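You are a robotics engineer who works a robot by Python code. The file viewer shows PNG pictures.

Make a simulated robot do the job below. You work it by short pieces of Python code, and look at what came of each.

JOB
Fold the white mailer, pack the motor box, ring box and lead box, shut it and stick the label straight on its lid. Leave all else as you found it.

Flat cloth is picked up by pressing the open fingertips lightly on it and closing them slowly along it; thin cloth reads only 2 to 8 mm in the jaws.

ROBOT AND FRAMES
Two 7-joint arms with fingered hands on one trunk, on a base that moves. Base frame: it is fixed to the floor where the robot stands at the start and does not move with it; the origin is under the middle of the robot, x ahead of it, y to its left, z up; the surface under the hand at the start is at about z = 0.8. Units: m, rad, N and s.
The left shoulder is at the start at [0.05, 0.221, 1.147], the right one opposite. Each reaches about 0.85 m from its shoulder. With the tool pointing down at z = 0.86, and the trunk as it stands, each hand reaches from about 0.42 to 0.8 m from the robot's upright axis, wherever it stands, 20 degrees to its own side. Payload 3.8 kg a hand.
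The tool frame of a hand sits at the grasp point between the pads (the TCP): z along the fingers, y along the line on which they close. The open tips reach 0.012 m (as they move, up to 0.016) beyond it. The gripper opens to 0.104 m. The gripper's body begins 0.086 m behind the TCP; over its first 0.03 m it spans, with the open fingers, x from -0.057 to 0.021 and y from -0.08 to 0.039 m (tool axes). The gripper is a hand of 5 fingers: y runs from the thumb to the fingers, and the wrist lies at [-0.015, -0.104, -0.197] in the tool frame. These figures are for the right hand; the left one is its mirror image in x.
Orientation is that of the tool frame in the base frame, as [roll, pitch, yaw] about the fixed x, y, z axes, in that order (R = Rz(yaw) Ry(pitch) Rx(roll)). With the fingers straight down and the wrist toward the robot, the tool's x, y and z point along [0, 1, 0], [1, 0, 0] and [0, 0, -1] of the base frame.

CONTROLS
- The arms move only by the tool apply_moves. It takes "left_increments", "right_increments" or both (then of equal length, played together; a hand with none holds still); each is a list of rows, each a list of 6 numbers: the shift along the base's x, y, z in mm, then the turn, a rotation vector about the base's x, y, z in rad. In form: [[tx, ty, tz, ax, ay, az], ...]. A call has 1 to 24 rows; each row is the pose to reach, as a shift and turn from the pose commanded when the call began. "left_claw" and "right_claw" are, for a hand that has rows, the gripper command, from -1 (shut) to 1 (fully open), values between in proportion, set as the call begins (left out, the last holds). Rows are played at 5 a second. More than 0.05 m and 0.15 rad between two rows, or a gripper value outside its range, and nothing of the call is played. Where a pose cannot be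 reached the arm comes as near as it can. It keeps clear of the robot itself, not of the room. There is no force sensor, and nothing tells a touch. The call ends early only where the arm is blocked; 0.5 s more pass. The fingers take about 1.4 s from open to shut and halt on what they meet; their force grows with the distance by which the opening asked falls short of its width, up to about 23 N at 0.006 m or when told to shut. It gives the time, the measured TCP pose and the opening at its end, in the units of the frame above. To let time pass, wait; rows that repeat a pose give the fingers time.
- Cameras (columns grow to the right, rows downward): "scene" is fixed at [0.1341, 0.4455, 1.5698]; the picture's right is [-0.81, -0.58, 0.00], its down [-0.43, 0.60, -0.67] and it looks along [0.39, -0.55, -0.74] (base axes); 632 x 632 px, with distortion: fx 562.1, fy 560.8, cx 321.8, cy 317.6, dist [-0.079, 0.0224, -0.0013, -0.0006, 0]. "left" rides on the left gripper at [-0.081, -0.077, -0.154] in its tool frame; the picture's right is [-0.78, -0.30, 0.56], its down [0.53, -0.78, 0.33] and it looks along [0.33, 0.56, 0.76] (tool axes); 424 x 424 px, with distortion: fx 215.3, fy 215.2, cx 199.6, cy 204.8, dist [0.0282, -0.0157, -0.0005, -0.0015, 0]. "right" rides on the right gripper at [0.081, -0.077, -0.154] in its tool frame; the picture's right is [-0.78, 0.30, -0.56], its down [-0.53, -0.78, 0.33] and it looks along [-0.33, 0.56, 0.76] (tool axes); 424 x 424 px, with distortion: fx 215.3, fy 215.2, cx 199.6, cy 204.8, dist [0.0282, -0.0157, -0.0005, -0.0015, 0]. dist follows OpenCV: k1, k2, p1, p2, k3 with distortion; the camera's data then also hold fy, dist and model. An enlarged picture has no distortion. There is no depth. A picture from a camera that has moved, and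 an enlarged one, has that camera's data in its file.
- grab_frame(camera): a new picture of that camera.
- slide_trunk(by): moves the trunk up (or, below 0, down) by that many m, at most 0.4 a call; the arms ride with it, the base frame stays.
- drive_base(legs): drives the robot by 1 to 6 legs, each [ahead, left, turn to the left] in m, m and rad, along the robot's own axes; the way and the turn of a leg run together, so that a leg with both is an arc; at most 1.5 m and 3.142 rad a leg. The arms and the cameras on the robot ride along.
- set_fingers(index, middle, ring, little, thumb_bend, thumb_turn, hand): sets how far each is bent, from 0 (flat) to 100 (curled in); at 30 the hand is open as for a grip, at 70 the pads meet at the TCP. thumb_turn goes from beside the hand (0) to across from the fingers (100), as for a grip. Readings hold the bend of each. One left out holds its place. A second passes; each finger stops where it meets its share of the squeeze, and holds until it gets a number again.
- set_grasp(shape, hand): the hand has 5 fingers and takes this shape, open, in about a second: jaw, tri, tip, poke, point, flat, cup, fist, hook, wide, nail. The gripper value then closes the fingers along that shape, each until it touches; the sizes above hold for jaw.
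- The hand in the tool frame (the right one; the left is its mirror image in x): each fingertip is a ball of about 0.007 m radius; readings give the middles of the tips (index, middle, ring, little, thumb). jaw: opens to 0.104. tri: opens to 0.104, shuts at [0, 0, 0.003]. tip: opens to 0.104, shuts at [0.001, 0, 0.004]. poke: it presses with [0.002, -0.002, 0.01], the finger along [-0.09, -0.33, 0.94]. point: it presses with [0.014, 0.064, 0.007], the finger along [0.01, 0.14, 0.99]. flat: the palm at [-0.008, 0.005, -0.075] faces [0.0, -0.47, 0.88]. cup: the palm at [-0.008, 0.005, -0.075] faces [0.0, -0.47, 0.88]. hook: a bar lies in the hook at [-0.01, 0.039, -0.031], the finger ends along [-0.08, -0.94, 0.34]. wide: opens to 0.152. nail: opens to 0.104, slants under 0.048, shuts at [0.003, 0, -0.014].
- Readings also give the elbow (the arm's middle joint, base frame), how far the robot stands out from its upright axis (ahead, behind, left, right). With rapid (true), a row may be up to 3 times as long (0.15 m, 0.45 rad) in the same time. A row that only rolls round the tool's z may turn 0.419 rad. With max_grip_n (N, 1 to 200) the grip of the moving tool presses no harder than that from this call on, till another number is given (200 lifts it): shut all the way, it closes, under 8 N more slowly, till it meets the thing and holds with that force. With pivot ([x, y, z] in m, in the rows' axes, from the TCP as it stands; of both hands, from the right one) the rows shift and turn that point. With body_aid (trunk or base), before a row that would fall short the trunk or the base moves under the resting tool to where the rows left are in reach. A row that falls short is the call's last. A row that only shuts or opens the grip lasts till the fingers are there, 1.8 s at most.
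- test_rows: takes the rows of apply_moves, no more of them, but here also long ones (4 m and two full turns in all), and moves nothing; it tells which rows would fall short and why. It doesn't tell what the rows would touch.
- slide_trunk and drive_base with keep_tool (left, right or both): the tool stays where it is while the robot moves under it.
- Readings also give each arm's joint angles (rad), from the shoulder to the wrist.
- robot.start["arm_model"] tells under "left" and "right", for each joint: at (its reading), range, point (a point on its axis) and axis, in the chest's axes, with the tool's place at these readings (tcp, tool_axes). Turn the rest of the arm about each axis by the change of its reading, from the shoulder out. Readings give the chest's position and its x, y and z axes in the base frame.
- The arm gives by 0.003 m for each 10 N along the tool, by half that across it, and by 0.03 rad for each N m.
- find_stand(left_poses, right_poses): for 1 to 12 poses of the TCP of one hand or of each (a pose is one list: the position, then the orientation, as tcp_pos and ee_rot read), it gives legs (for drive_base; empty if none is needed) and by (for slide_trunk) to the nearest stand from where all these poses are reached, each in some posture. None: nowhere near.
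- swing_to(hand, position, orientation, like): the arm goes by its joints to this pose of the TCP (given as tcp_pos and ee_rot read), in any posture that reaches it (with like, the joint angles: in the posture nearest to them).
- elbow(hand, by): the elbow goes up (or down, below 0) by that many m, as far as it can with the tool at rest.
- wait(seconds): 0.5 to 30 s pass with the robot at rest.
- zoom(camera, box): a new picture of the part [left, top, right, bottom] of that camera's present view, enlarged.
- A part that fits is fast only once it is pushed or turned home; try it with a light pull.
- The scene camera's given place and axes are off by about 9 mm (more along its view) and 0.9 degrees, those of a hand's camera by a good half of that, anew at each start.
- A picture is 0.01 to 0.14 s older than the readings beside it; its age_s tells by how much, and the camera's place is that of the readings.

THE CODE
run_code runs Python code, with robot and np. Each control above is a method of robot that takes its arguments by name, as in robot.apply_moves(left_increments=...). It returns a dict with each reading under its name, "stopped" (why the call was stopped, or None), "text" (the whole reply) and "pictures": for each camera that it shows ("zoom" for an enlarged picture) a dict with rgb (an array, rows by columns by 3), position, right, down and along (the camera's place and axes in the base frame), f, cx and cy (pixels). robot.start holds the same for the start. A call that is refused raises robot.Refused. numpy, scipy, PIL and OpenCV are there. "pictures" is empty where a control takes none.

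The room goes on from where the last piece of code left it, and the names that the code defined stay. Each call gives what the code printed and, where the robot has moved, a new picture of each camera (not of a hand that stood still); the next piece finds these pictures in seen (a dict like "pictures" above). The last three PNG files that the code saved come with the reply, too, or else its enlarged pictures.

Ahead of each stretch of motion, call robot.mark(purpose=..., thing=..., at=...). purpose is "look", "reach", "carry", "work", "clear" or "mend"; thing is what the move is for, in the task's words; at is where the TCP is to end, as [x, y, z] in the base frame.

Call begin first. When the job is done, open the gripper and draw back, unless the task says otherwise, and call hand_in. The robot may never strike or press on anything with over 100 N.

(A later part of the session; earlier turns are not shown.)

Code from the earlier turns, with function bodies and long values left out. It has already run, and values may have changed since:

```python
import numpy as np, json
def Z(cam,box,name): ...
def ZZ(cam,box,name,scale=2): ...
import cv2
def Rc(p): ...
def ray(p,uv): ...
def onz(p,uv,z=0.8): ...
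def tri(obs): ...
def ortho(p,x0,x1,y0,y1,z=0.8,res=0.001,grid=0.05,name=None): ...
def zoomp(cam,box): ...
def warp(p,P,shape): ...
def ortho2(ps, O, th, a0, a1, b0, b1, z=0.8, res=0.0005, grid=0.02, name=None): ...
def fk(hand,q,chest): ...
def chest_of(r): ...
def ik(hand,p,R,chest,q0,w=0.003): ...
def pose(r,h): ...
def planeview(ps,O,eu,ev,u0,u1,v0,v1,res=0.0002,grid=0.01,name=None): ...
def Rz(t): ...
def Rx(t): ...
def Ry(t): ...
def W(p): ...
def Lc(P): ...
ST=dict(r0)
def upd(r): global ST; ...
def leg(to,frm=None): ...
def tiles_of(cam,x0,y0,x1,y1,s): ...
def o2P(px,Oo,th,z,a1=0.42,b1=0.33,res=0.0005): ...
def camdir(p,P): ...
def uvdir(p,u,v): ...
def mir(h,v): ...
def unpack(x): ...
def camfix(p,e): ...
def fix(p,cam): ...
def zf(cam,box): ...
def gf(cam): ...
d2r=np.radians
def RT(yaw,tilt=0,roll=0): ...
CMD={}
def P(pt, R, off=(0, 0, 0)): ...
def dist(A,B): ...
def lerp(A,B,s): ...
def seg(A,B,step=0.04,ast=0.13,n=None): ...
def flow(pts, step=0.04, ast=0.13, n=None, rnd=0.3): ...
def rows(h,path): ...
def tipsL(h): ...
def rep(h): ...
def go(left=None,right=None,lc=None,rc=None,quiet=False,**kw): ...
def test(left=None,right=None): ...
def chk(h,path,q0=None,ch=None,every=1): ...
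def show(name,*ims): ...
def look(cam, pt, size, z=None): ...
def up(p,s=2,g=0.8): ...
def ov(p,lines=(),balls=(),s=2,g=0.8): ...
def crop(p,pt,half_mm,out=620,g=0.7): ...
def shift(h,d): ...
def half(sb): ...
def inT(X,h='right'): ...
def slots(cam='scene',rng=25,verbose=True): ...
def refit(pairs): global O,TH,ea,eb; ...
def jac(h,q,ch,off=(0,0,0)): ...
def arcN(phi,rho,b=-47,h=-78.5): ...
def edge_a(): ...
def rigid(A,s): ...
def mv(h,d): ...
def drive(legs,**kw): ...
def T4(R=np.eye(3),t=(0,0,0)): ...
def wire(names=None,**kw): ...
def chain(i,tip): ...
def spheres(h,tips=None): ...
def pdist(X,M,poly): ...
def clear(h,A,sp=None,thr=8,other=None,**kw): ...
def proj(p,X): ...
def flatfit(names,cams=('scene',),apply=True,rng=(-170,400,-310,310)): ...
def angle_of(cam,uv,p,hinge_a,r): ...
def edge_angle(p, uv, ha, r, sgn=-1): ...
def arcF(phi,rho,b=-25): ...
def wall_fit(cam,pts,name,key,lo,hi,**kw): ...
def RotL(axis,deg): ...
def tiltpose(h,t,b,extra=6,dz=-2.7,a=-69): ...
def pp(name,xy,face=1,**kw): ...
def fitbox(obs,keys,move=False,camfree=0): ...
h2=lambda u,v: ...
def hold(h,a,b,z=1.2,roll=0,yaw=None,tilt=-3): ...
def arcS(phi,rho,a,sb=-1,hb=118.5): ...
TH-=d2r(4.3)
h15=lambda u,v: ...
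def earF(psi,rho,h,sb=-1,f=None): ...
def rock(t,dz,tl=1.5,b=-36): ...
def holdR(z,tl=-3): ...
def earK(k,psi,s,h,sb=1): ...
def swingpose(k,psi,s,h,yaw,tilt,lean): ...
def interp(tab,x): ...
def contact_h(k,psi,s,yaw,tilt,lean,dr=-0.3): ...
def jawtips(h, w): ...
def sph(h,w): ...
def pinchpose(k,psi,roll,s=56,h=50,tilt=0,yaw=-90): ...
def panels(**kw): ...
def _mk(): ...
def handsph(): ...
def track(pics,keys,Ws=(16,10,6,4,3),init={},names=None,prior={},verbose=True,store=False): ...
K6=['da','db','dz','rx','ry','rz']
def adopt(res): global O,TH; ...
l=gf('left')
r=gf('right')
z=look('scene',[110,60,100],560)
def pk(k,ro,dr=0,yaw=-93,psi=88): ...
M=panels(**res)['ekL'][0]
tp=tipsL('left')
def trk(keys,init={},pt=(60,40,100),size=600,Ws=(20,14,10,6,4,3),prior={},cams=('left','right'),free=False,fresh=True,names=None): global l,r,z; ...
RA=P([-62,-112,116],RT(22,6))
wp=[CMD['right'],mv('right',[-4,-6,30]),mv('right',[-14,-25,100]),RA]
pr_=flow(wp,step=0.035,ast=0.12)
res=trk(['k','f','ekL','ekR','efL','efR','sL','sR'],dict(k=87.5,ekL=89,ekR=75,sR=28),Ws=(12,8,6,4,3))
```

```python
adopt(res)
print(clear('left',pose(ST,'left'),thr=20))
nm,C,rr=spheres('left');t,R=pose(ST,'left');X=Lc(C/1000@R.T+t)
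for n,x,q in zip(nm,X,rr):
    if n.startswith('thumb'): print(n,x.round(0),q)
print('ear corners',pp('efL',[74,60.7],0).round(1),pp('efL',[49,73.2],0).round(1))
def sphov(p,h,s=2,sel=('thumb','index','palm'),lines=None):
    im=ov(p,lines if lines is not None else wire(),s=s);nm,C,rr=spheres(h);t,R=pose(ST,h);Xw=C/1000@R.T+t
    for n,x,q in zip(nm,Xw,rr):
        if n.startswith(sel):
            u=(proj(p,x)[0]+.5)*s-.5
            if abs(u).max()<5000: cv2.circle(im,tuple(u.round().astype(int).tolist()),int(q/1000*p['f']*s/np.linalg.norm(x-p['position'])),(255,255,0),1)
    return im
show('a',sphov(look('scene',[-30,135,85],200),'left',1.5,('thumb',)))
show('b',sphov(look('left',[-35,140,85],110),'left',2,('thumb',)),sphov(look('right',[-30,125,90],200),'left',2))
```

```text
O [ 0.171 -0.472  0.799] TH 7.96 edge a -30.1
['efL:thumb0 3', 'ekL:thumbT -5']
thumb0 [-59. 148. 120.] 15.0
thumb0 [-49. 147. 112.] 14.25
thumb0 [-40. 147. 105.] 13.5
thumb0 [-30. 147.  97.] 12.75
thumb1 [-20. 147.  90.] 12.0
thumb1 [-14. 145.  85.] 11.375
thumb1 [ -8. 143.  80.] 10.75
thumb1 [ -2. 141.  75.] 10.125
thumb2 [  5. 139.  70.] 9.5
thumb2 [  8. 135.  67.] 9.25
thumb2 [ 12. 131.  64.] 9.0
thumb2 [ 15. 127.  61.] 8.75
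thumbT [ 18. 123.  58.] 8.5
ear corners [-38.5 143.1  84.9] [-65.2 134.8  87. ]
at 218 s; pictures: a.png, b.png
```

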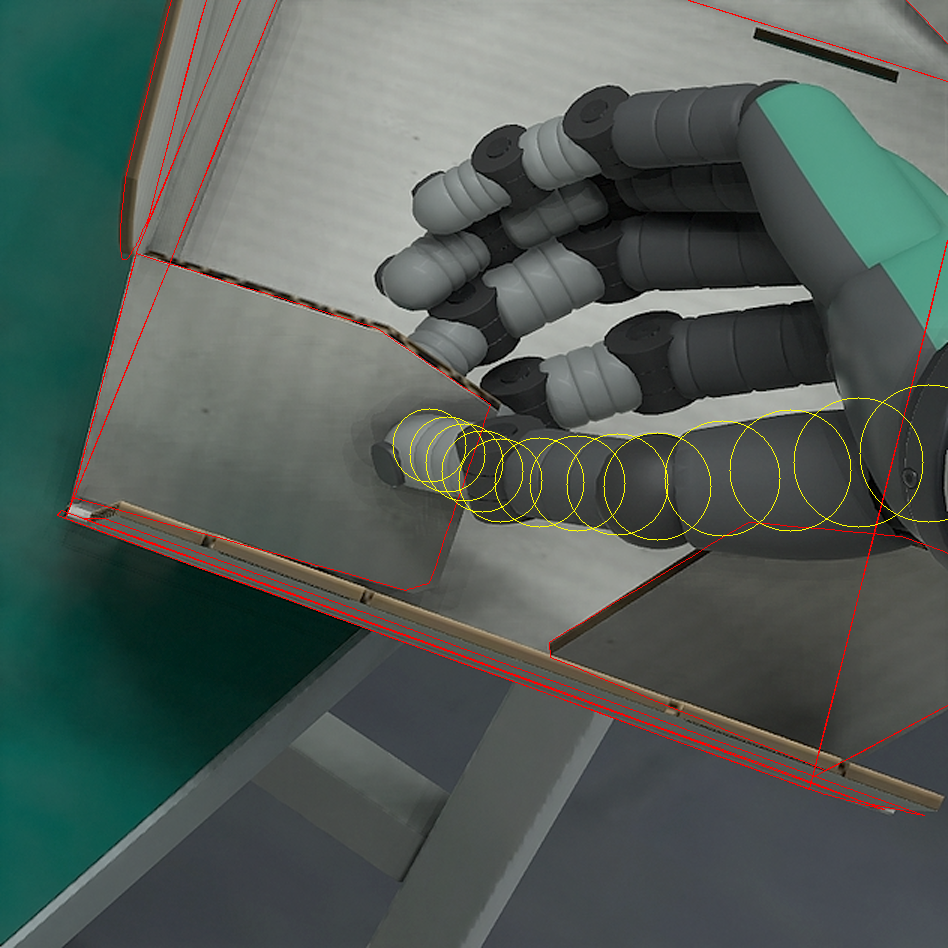

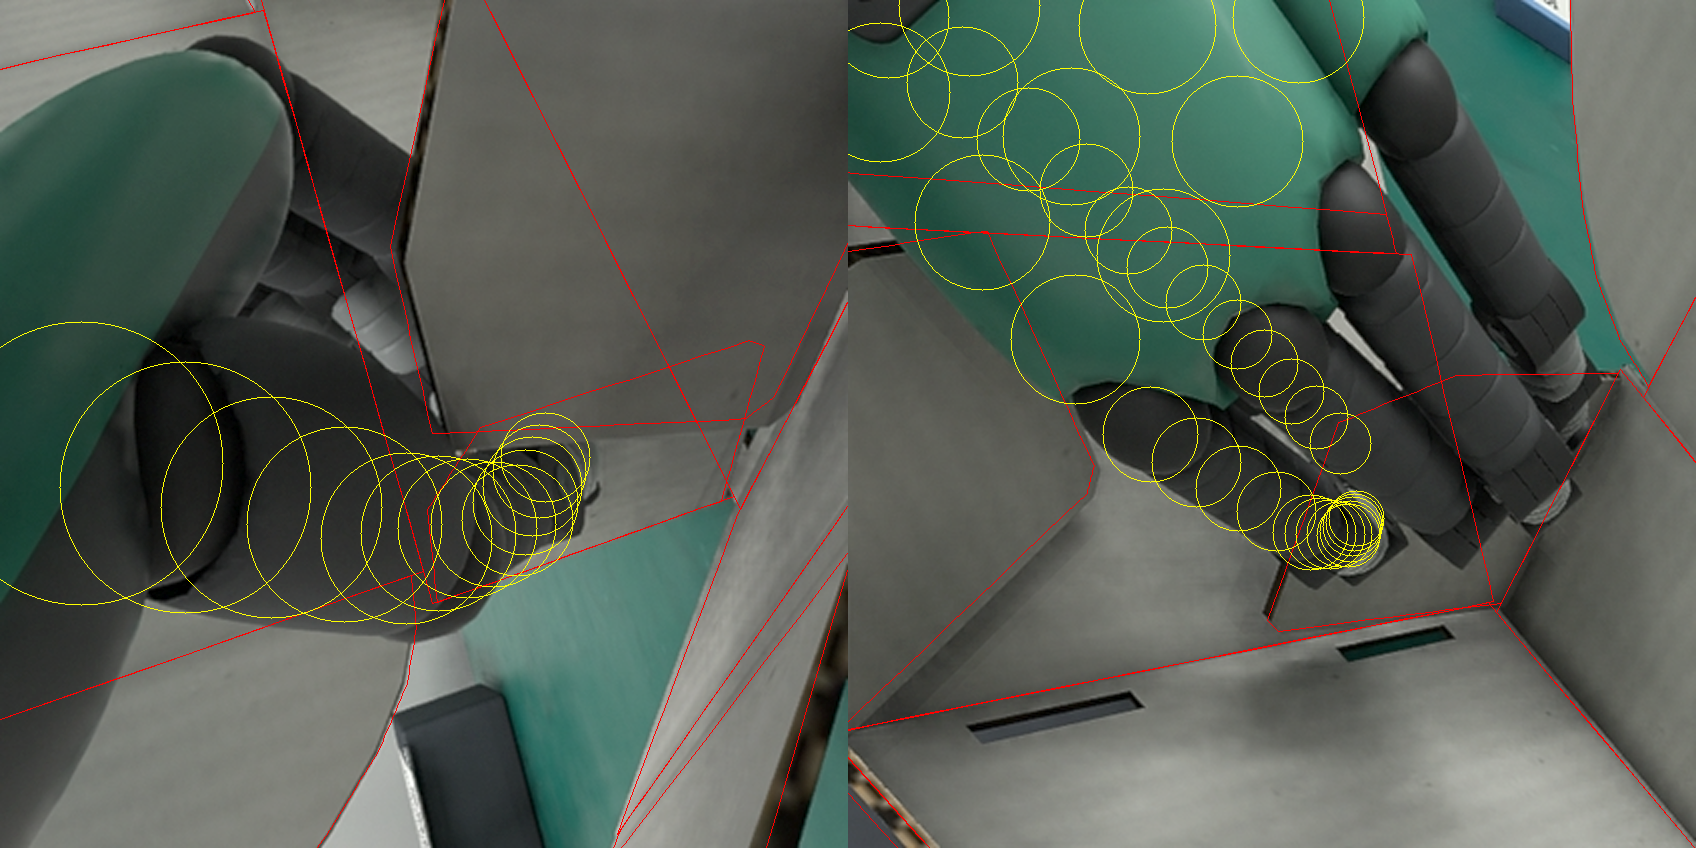

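```python
_spheres0=spheres
def spheres(h,tips=None):
    nm,C,r=_spheres0(h,tips);r=r.copy();i=[j for j,n in enumerate(nm) if n=='thumb0'];r[i]=[16,17,16.5,14.5];return nm,C,r
def rp(k,psi,ro,s=62,h=34,yaw=None):
    yw=90+(90-psi) if yaw is None else yaw
    return P(earK(k,psi,s,h,-1),Rz(TH+d2r(yw-90))@Rz(-TH)@RotL([0,1,0],-ro)@RT(90,0),[0,0,3.5])
A_in=rp(85,74,41,yaw=98);A_cl=rp(88,95,41)
print(Lc(A_in[0]).round(1),Lc(A_cl[0]).round(1))
print('open',clear('right',A_in,sp=sph('right',36),other=(pose(ST,'left'),None),thr=12,f=70))
for f in(70,76,82,88):
    ok=[ps for ps in range(70,110,2) if not [c for c in clear('right',A_cl,sp=sph('right',3),thr=0,f=f,efR=ps,k=88,ekR=95,sR=43) if c.startswith(('efR','f:'))]]
    print(f,ok,clear('right',A_cl,sp=sph('right',3),thr=8,f=f,efR=95,k=88,ekR=95,sR=43))
up_=lambda A,d:(A[0]+Rz(TH)@np.array(d)/1000,A[1])
wp=[CMD['right'],up_(lerp(CMD['right'],A_in,0.9),[-14,0,72]),up_(A_in,[-10,0,52]),A_in]
pr_=flow(wp,step=0.026,ast=0.14)
for i,A in enumerate(pr_): print(i,Lc(A[0]).round(0),clear('right',A,sp=sph('right',max(36,104-15*i)),other=(pose(ST,'left'),None),thr=10,f=70))
chk('right',pr_+[A_cl],every=3)
```

```text
[  19.8 -135.9   43.2] [  15.7 -112.9   40.2]
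open ['efR:palm 4', 'sR:thumbT 8']
70 [88, 90, 92, 94, 96, 98, 100, 102, 104, 106, 108] ['efR:palm 5', 'ekR:middleT -1']
76 [88, 90, 92, 94, 96, 98, 100, 102, 104, 106, 108] ['efR:palm 7', 'ekR:middleT -1']
82 [86, 88, 90, 92, 94, 96, 98, 100, 102, 104, 106, 108] ['efR:thumb0 8', 'ekR:middleT -1']
88 [86, 88, 90, 92, 94, 96, 98, 100, 102, 104, 106] ['ekR:middleT -1']
0 [ -58. -113.  117.] []
1 [ -51. -116.  117.] []
2 [ -45. -118.  118.] []
3 [ -39. -120.  119.] []
4 [ -32. -123.  119.] []
5 [ -26. -125.  120.] []
6 [ -20. -127.  121.] []
7 [ -14. -129.  121.] []
8 [  -9. -131.  120.] []
9 [   0. -134.  116.] []
10 [  10. -136.   93.] []
11 [  15. -136.   68.] []
12 [  20. -136.   43.] ['efR:palm 4', 'sR:thumbT 8']
0 [ 0.49  0.85 -0.39  2.27  1.   -1.24 -0.02] e0.0 elb [-450. -297.  169.] wr [-172. -177.  298.]
3 [ 0.51  0.88 -0.39  2.19  1.19 -1.11 -0.53] e0.0 elb [-449. -302.  176.] wr [-158. -200.  290.]
6 [ 0.56  0.85 -0.4   2.06  1.41 -1.11 -1.08] e0.0 elb [-438. -301.  176.] wr [-136. -226.  284.]
9 [ 0.63  0.79 -0.43  1.91  1.56 -1.22 -1.61] e0.0 elb [-416. -295.  173.] wr [-106. -250.  275.]
12 [ 0.6   0.71 -0.5   1.72  1.55 -1.18 -1.9 ] e0.0 elb [-408. -276.  153.] wr [ -83. -256.  202.]
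13 [ 0.48  0.7  -0.49  1.91  1.28 -1.02 -1.56] e0.1 elb [-429. -267.  138.] wr [-111. -207.  199.]
at 218 s; pictures: none, as the robot has not moved
```

```python
robot.mark(purpose='reach',thing='white mailer: back-right ear, to take over the back wall',at=A_in[0].tolist())
upd(robot.set_grasp(shape='jaw',hand='right'))
go(right=pr_,rc=-0.3)
res=trk(['k','f','ekL','ekR','efL','efR','sL','sR'],{},Ws=(8,6,4,3))
print(tipsL('right').round(1));print(clear('right',pose(ST,'right'),**res))
```

```text
TEXT ["right joints allow a turn about the tool's z of: [1.92, -3.316]"]
right tcp [  19.  -134.9   43.9] err [-0.8  1.   0.7] rot [-1. -4.  3.] w 0.038 bend [56.0, 56.0, 56.0, 56.0, 55.0, 100.0] q [0.613, 0.726, -0.525, 1.728, 1.566, -1.161, -1.895]
{'da': -1.0, 'db': -2.6, 'dz': -0.1, 'rx': 0.0, 'ry': 0.0, 'rz': 0.4, 'k': 85.6, 'f': 67.9, 'ekL': 90.6, 'ekR': 73.3, 'efL': 70.5, 'efR': 71.0, 'sL': 45.2, 'sR': 23.8} n 185 med 0.29 inl 0.94
[[  13.9 -110.5   37. ]
 [  26.2 -107.1   48.6]
 [  35.5 -105.9   61.7]
 [  39.1 -102.9   80.6]
 [  24.5 -160.7   41.5]]
['efR:palm 6']
at 223 s; pictures: scene, right, a.png, b.png
```

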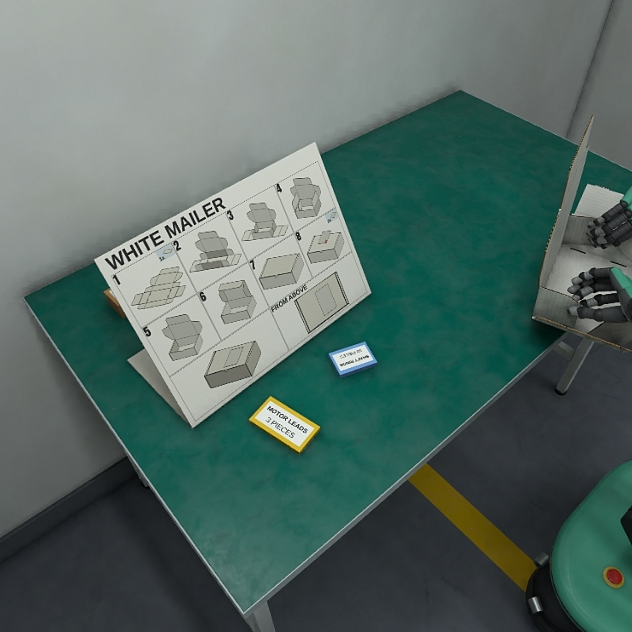

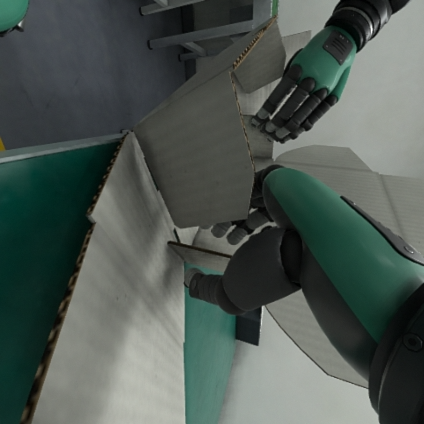

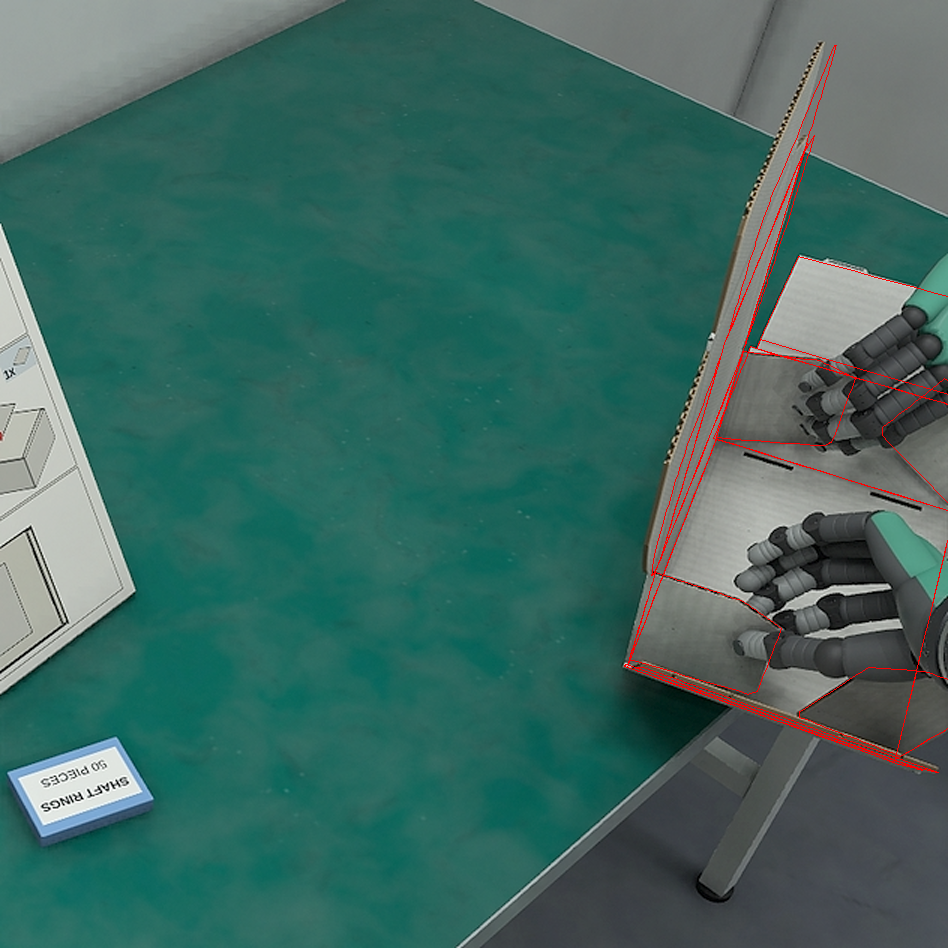

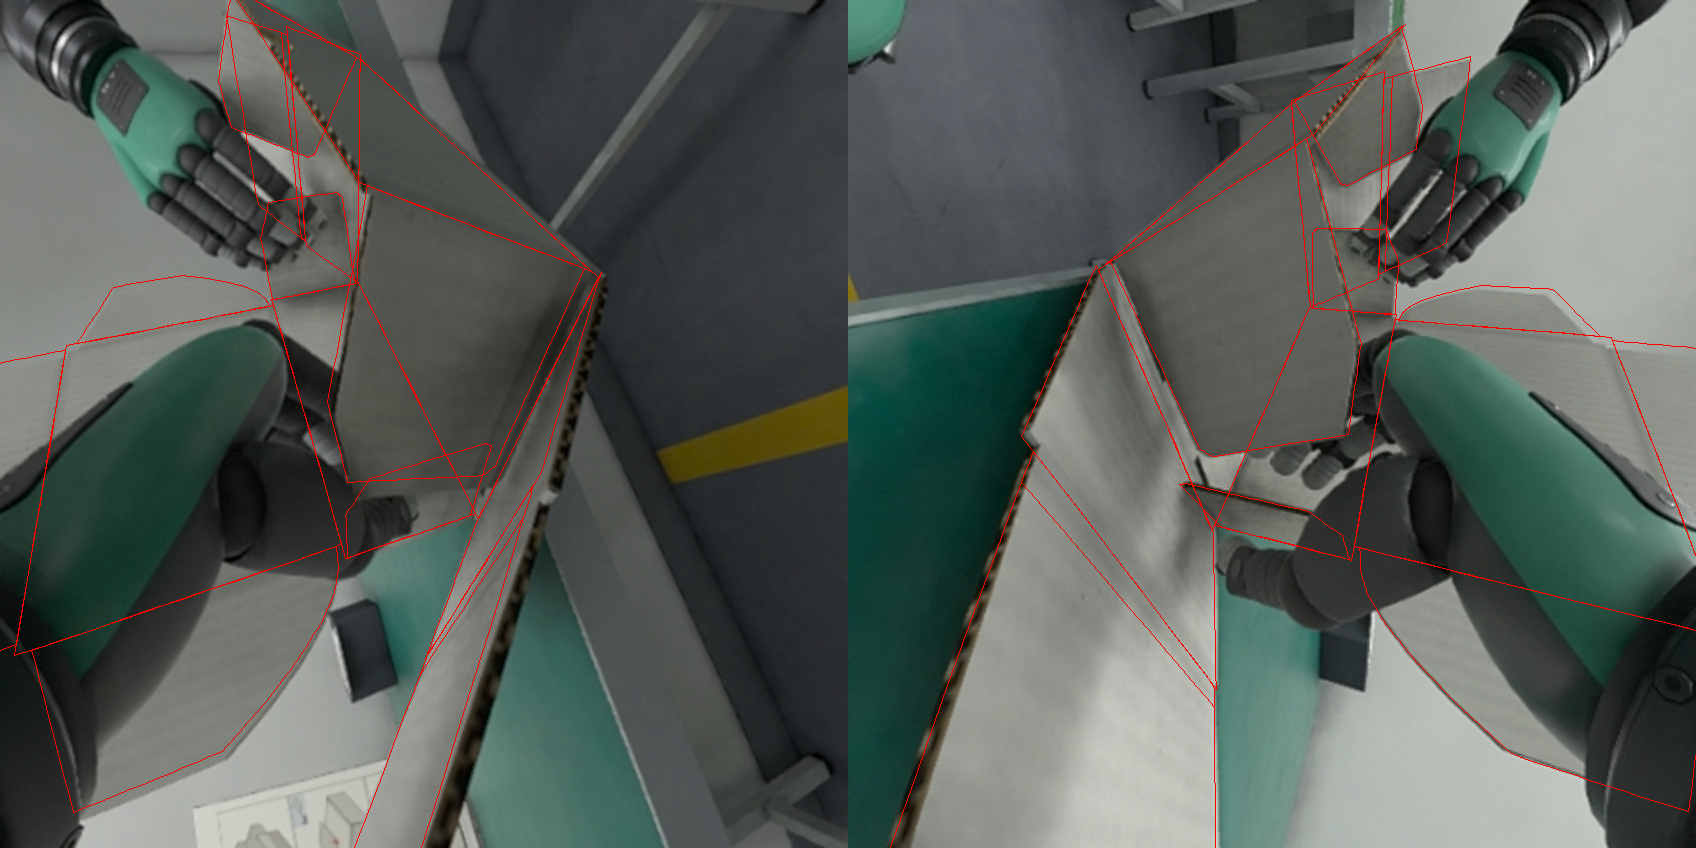

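```python
robot.mark(purpose='work',thing='white mailer: right ears in, hold back wall',at=A_cl[0].tolist())
go(right=[rp(85,80,41,s=60,yaw=97),rp(85.5,86,41.5,s=60),rp(87,91,42,s=60),rp(88.5,95,42.5,s=60)],rc=-1)
res=trk(['k','f','ekL','ekR','efL','efR','sL','sR'],dict(ekR=94,efR=86,sR=41,k=88),Ws=(12,8,6,4,3));rep('left')
M=panels(**res)['ekR'][0];print(((tipsL('right')-M[:3,3])@M[:3,:3]).round(1))
```

```text
TEXT ["right joints allow a turn about the tool's z of: [1.396, -3.665]"]
right tcp [  17.  -111.    39.2] err [-0.2  2.1 -0.4] rot [ 5. -3.  8.] w 0.0095 bend [72.0, 71.0, 71.0, 71.0, 62.0, 100.0] q [0.501, 0.744, -0.541, 1.908, 1.314, -0.948, -1.58]
{'da': -1.5, 'db': -0.3, 'dz': 1.9, 'rx': 0.0, 'ry': -0.0, 'rz': 0.2, 'k': 90.6, 'f': 67.6, 'ekL': 93.3, 'ekR': 97.4, 'efL': 70.8, 'efR': 87.9, 'sL': 45.2, 'sR': 30.7} n 197 med 0.49 inl 0.86
left tcp [ 15.6 118.5  56.9] err [-0.7 -1.4  7.3] rot [ -9. -11.  -2.] w 0.0008 bend [70.0, 71.0, 60.0, 58.0, 73.0, 100.0] q [0.328, 0.993, -0.757, 2.436, 0.162, -0.925, -0.297]
[[ 63.2  31.6   2.1]
 [ 50.7  42.8   3.2]
 [ 38.6  54.2   4.1]
 [ 36.7  74.6   4.7]
 [ 59.1  34.8 -12.1]]
at 225 s; pictures: scene, right, a.png, b.png
```

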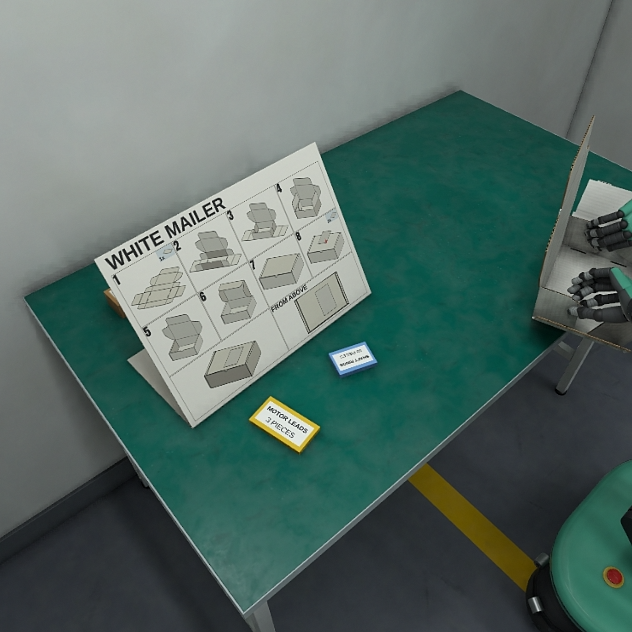

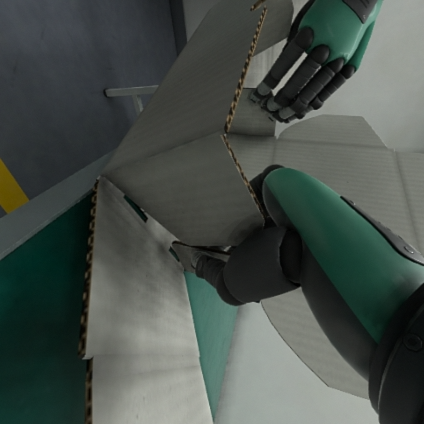

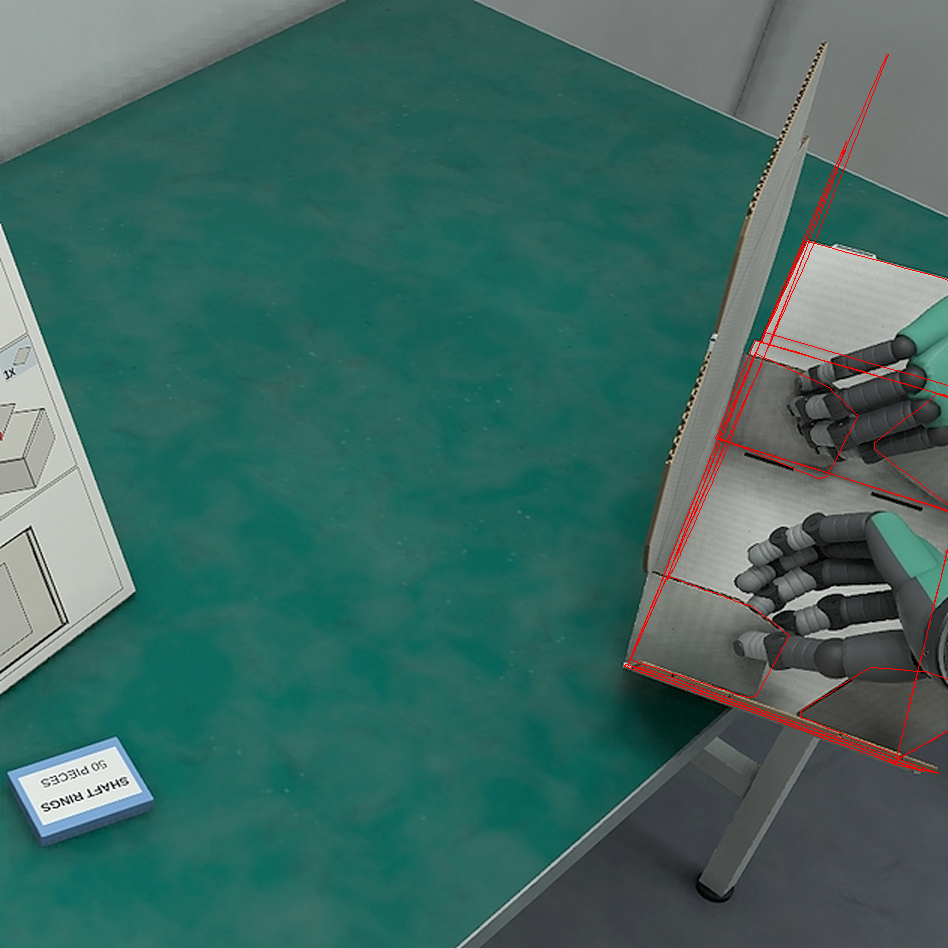

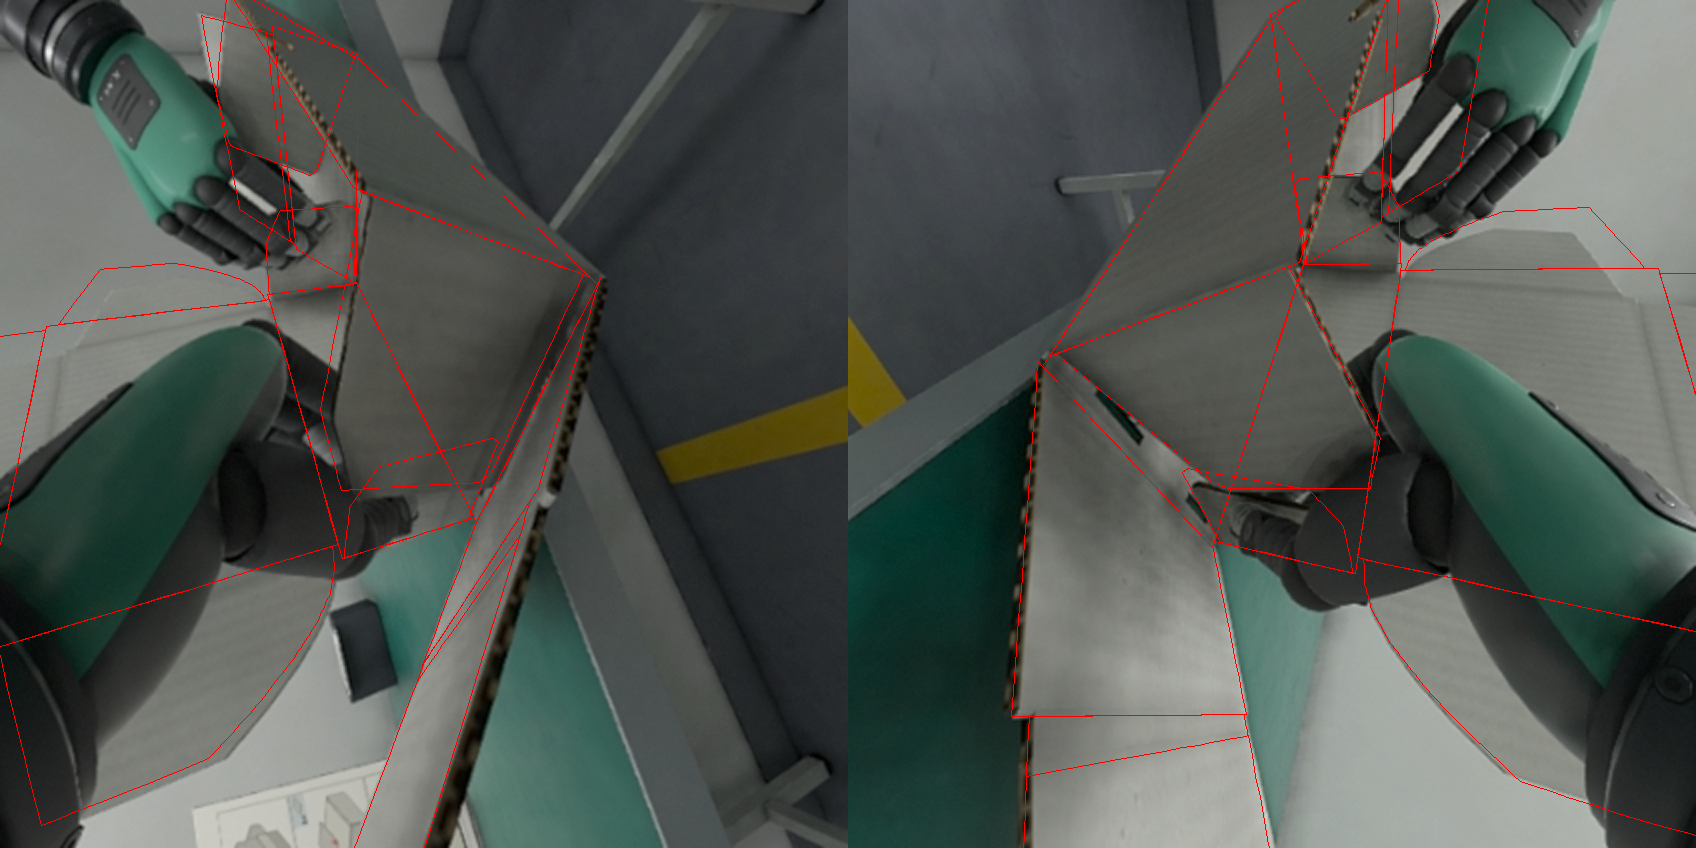

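```python
res=trk(['k','f','ekL','ekR','efL','efR','sL','sR'],dict(ekR=93,efR=88,sR=31,k=84.6),Ws=(5,4,3),fresh=False)
adopt(res)
def lpf(f,psi,ro,s=48,h=54,yaw=-90): return P(earF(psi,s,h,1,f),RotL([0,1,0],-ro)@RT(yaw,0),[0,0,3.5])
F0=lpf(68,72,11)
c=CMD['left']
wp=[c,up_(c,[-1,2,10]),up_(lerp(c,F0,0.15),[-3,12,20]),up_(lerp(c,F0,0.6),[0,7,14]),F0]
pl=flow(wp,step=0.012,ast=0.1)
for i,A in enumerate(pl): print(i,Lc(A[0]).round(0),clear('left',A,sp=sph('left',min(38,3+14*(i+1))),other=(pose(ST,'right'),None),thr=5,ekL=88 if i<2 else 84))
for f,ro in((68,11),(78,1),(88,-9)): print(f,Lc(lpf(f,89,ro)[0]).round(0),clear('left',lpf(f,89,ro),sp=sph('left',3),thr=8,f=f,efL=89,ekL=84))
chk('left',pl+[lpf(68,89,11),lpf(88,89,-9)],every=2)
```

```text
{'da': -1.6, 'db': -0.2, 'dz': 1.6, 'rx': -0.0, 'ry': -0.0, 'rz': 0.4, 'k': 85.5, 'f': 67.8, 'ekL': 90.3, 'ekR': 92.9, 'efL': 71.3, 'efR': 88.1, 'sL': 45.2, 'sR': 30.8} n 207 med 0.44 inl 0.89
O [ 0.169 -0.472  0.799] TH 8.36 edge a -28.6
0 [ 17. 123.  60.] ['ekL:indexT 4']
1 [ 11. 128.  67.] []
2 [  3. 133.  72.] []
3 [ -6. 134.  74.] []
4 [-15. 135.  76.] []
5 [-25. 135.  76.] []
6 [-36. 135.  76.] []
7 [-46. 134.  74.] []
8 [-57. 133.  72.] []
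68 [-55. 119.  73.] ['efL:indexT -1']
78 [-43. 119.  68.] ['efL:indexT -1']
88 [-32. 119.  61.] ['efL:indexT -1']
0 [ 0.33  1.   -0.75  2.45  0.19 -0.94 -0.3 ] e0.0 elb [-169.  553.  182.] wr [-114.  229.  207.]
2 [ 0.38  1.03 -0.7   2.46  0.41 -0.99 -0.32] e12.4 elb [-161.  555.  192.] wr [-100.  234.  230.]
4 [ 0.42  1.02 -0.63  2.46  0.67 -1.09 -0.32] e12.1 elb [-154.  551.  193.] wr [-88. 234. 253.]
6 [ 0.42  1.   -0.58  2.46  0.85 -1.16 -0.28] e7.3 elb [-153.  548.  191.] wr [-82. 235. 266.]
8 [ 0.41  0.99 -0.55  2.46  0.98 -1.19 -0.22] e0.0 elb [-155.  548.  189.] wr [-80. 238. 269.]
10 [ 0.54  0.82 -0.54  2.12  1.33 -1.35 -0.34] e0.0 elb [-134.  504.  164.] wr [ 14. 224. 253.]
at 225 s; pictures: a.png, b.png
```

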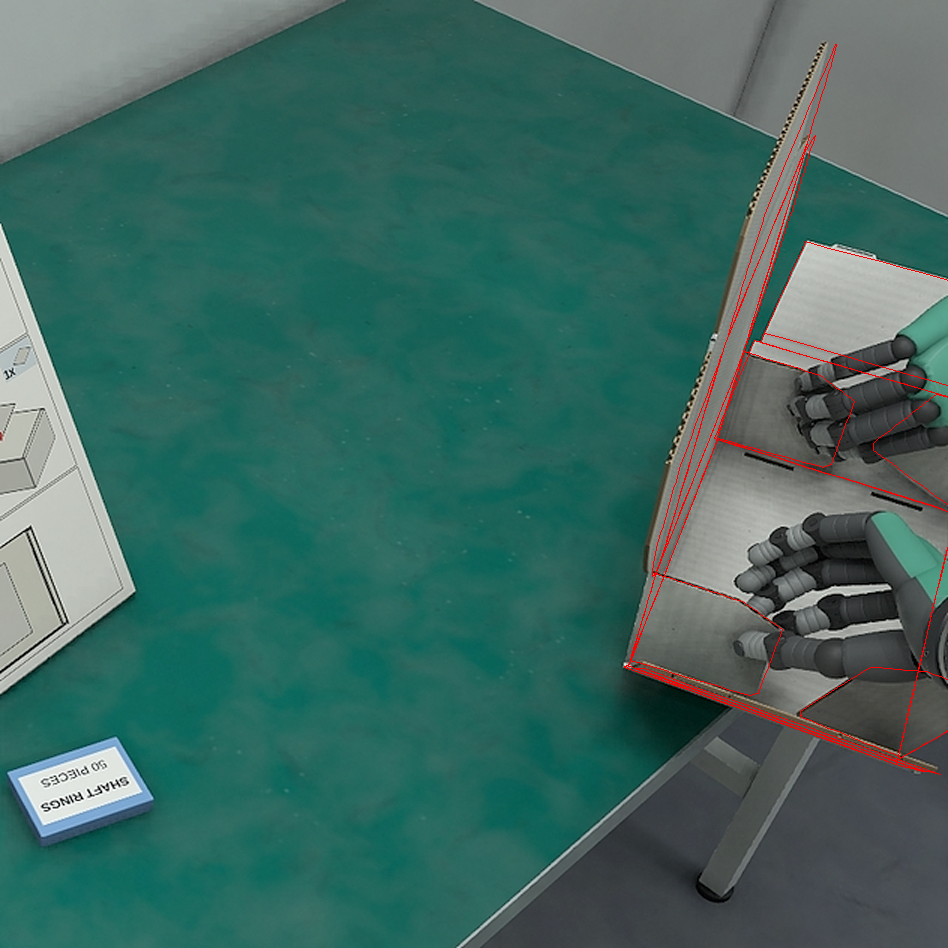

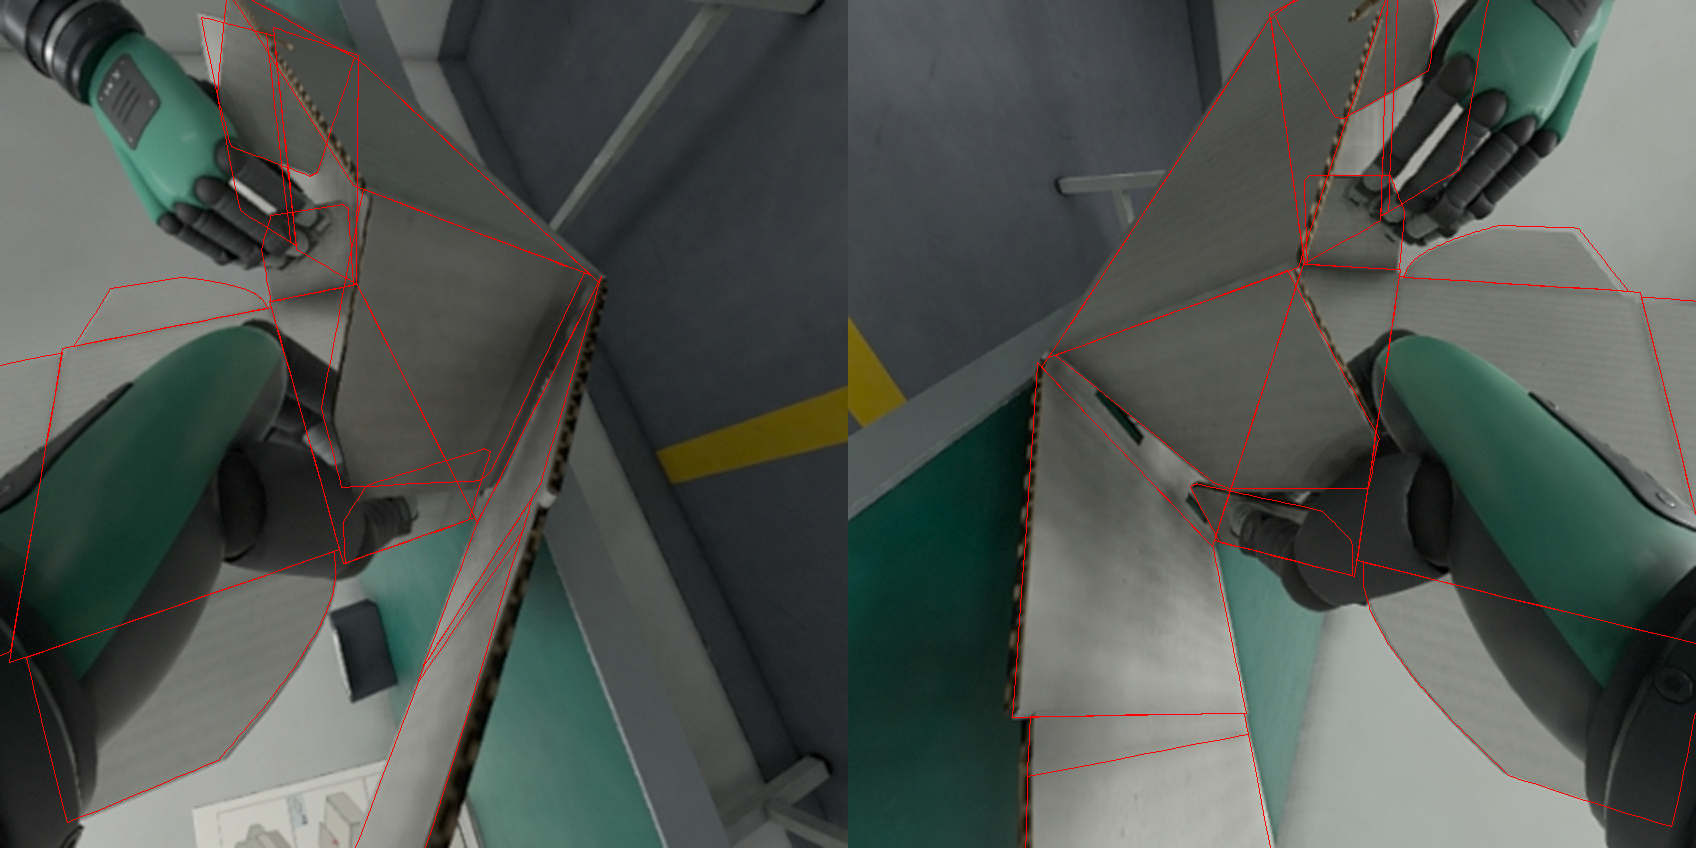

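```python
F0=lpf(68,72,7)
Rr_=lambda ro:RotL([0,1,0],-ro)@RT(-91,0)
wp=[c,P([17,121,61],Rr_(45)),P([14,131,72],Rr_(32)),P([-18,135,77],Rr_(15)),F0]
pl=flow(wp,step=0.013,ast=0.1)
for i,A in enumerate(pl): print(i,Lc(A[0]).round(0),clear('left',A,sp=sph('left',min(38,3+14*(i+1))),other=(pose(ST,'right'),None),thr=5,ekL=88 if i<2 else 84))
chk('left',pl,every=1)
robot.mark(purpose='reach',thing='white mailer: front-left ear',at=F0[0].tolist())
go(left=pl,right=[mv('right',[-0.7,0,-1.5]),mv('right',[-1.5,0,-3])],lc=-0.27)
res=trk(['k','f','ekL','ekR','efL','efR','sL','sR'],dict(ekL=82),Ws=(8,6,4,3))
```

```text
0 [ 17. 122.  61.] []
1 [ 16. 125.  65.] []
2 [ 14. 129.  70.] []
3 [  8. 132.  73.] []
4 [ -1. 133.  74.] []
5 [-11. 134.  76.] []
6 [-22. 135.  76.] []
7 [-33. 134.  75.] []
8 [-45. 134.  74.] []
9 [-57. 133.  72.] []
0 [ 0.34  0.98 -0.73  2.45  0.22 -0.98 -0.26] e0.0 elb [-168.  548.  177.] wr [-111.  226.  213.]
1 [ 0.39  1.   -0.7   2.45  0.39 -1.01 -0.27] e0.0 elb [-160.  550.  186.] wr [-97. 229. 228.]
2 [ 0.43  1.02 -0.67  2.43  0.56 -1.03 -0.29] e0.0 elb [-154.  551.  194.] wr [-84. 233. 242.]
3 [ 0.46  1.03 -0.64  2.42  0.7  -1.06 -0.29] e0.0 elb [-149.  551.  199.] wr [-74. 236. 253.]
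4 [ 0.48  1.03 -0.62  2.41  0.82 -1.09 -0.3 ] e0.0 elb [-146.  551.  201.] wr [-66. 237. 261.]
5 [ 0.5   1.03 -0.61  2.4   0.94 -1.12 -0.3 ] e0.0 elb [-143.  550.  203.] wr [-59. 238. 268.]
6 [ 0.51  1.03 -0.59  2.39  1.02 -1.14 -0.29] e0.0 elb [-142.  549.  203.] wr [-54. 239. 271.]
7 [ 0.5   1.03 -0.59  2.4   1.05 -1.16 -0.26] e0.0 elb [-143.  549.  202.] wr [-58. 239. 272.]
8 [ 0.49  1.03 -0.59  2.41  1.07 -1.16 -0.24] e0.0 elb [-144.  549.  201.] wr [-62. 238. 271.]
9 [ 0.48  1.02 -0.59  2.42  1.09 -1.17 -0.21] e0.0 elb [-145.  550.  200.] wr [-66. 238. 270.]
TEXT ["left joints allow a turn about the tool's z of: [3.491, -0.175]", "right joints allow a turn about the tool's z of: [1.396, -3.665]"]
left tcp [-56.4 133.9  73.8] err [0.4 0.5 1.7] rot [-3. -5.  5.] w 0.04 bend [56.0, 56.0, 55.0, 55.0, 55.0, 100.0] q [0.489, 1.042, -0.599, 2.428, 1.091, -1.159, -0.199]
right tcp [  17.1 -111.9   39.2] err [0.5 1.1 2.6] rot [ 4. -6.  3.] w 0.0017 bend [72.0, 72.0, 71.0, 72.0, 64.0, 100.0] q [0.496, 0.747, -0.539, 1.913, 1.307, -0.941, -1.576]
{'da': 2.5, 'db': -2.2, 'dz': 1.0, 'rx': 0.0, 'ry': -0.3, 'rz': -1.3, 'k': 85.5, 'f': 67.8, 'ekL': 81.6, 'ekR': 93.0, 'efL': 70.7, 'efR': 88.3, 'sL': 42.0, 'sR': 31.0} n 255 med 0.48 inl 0.88
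at 228 s; pictures: scene, right, left, a.png, b.png
```

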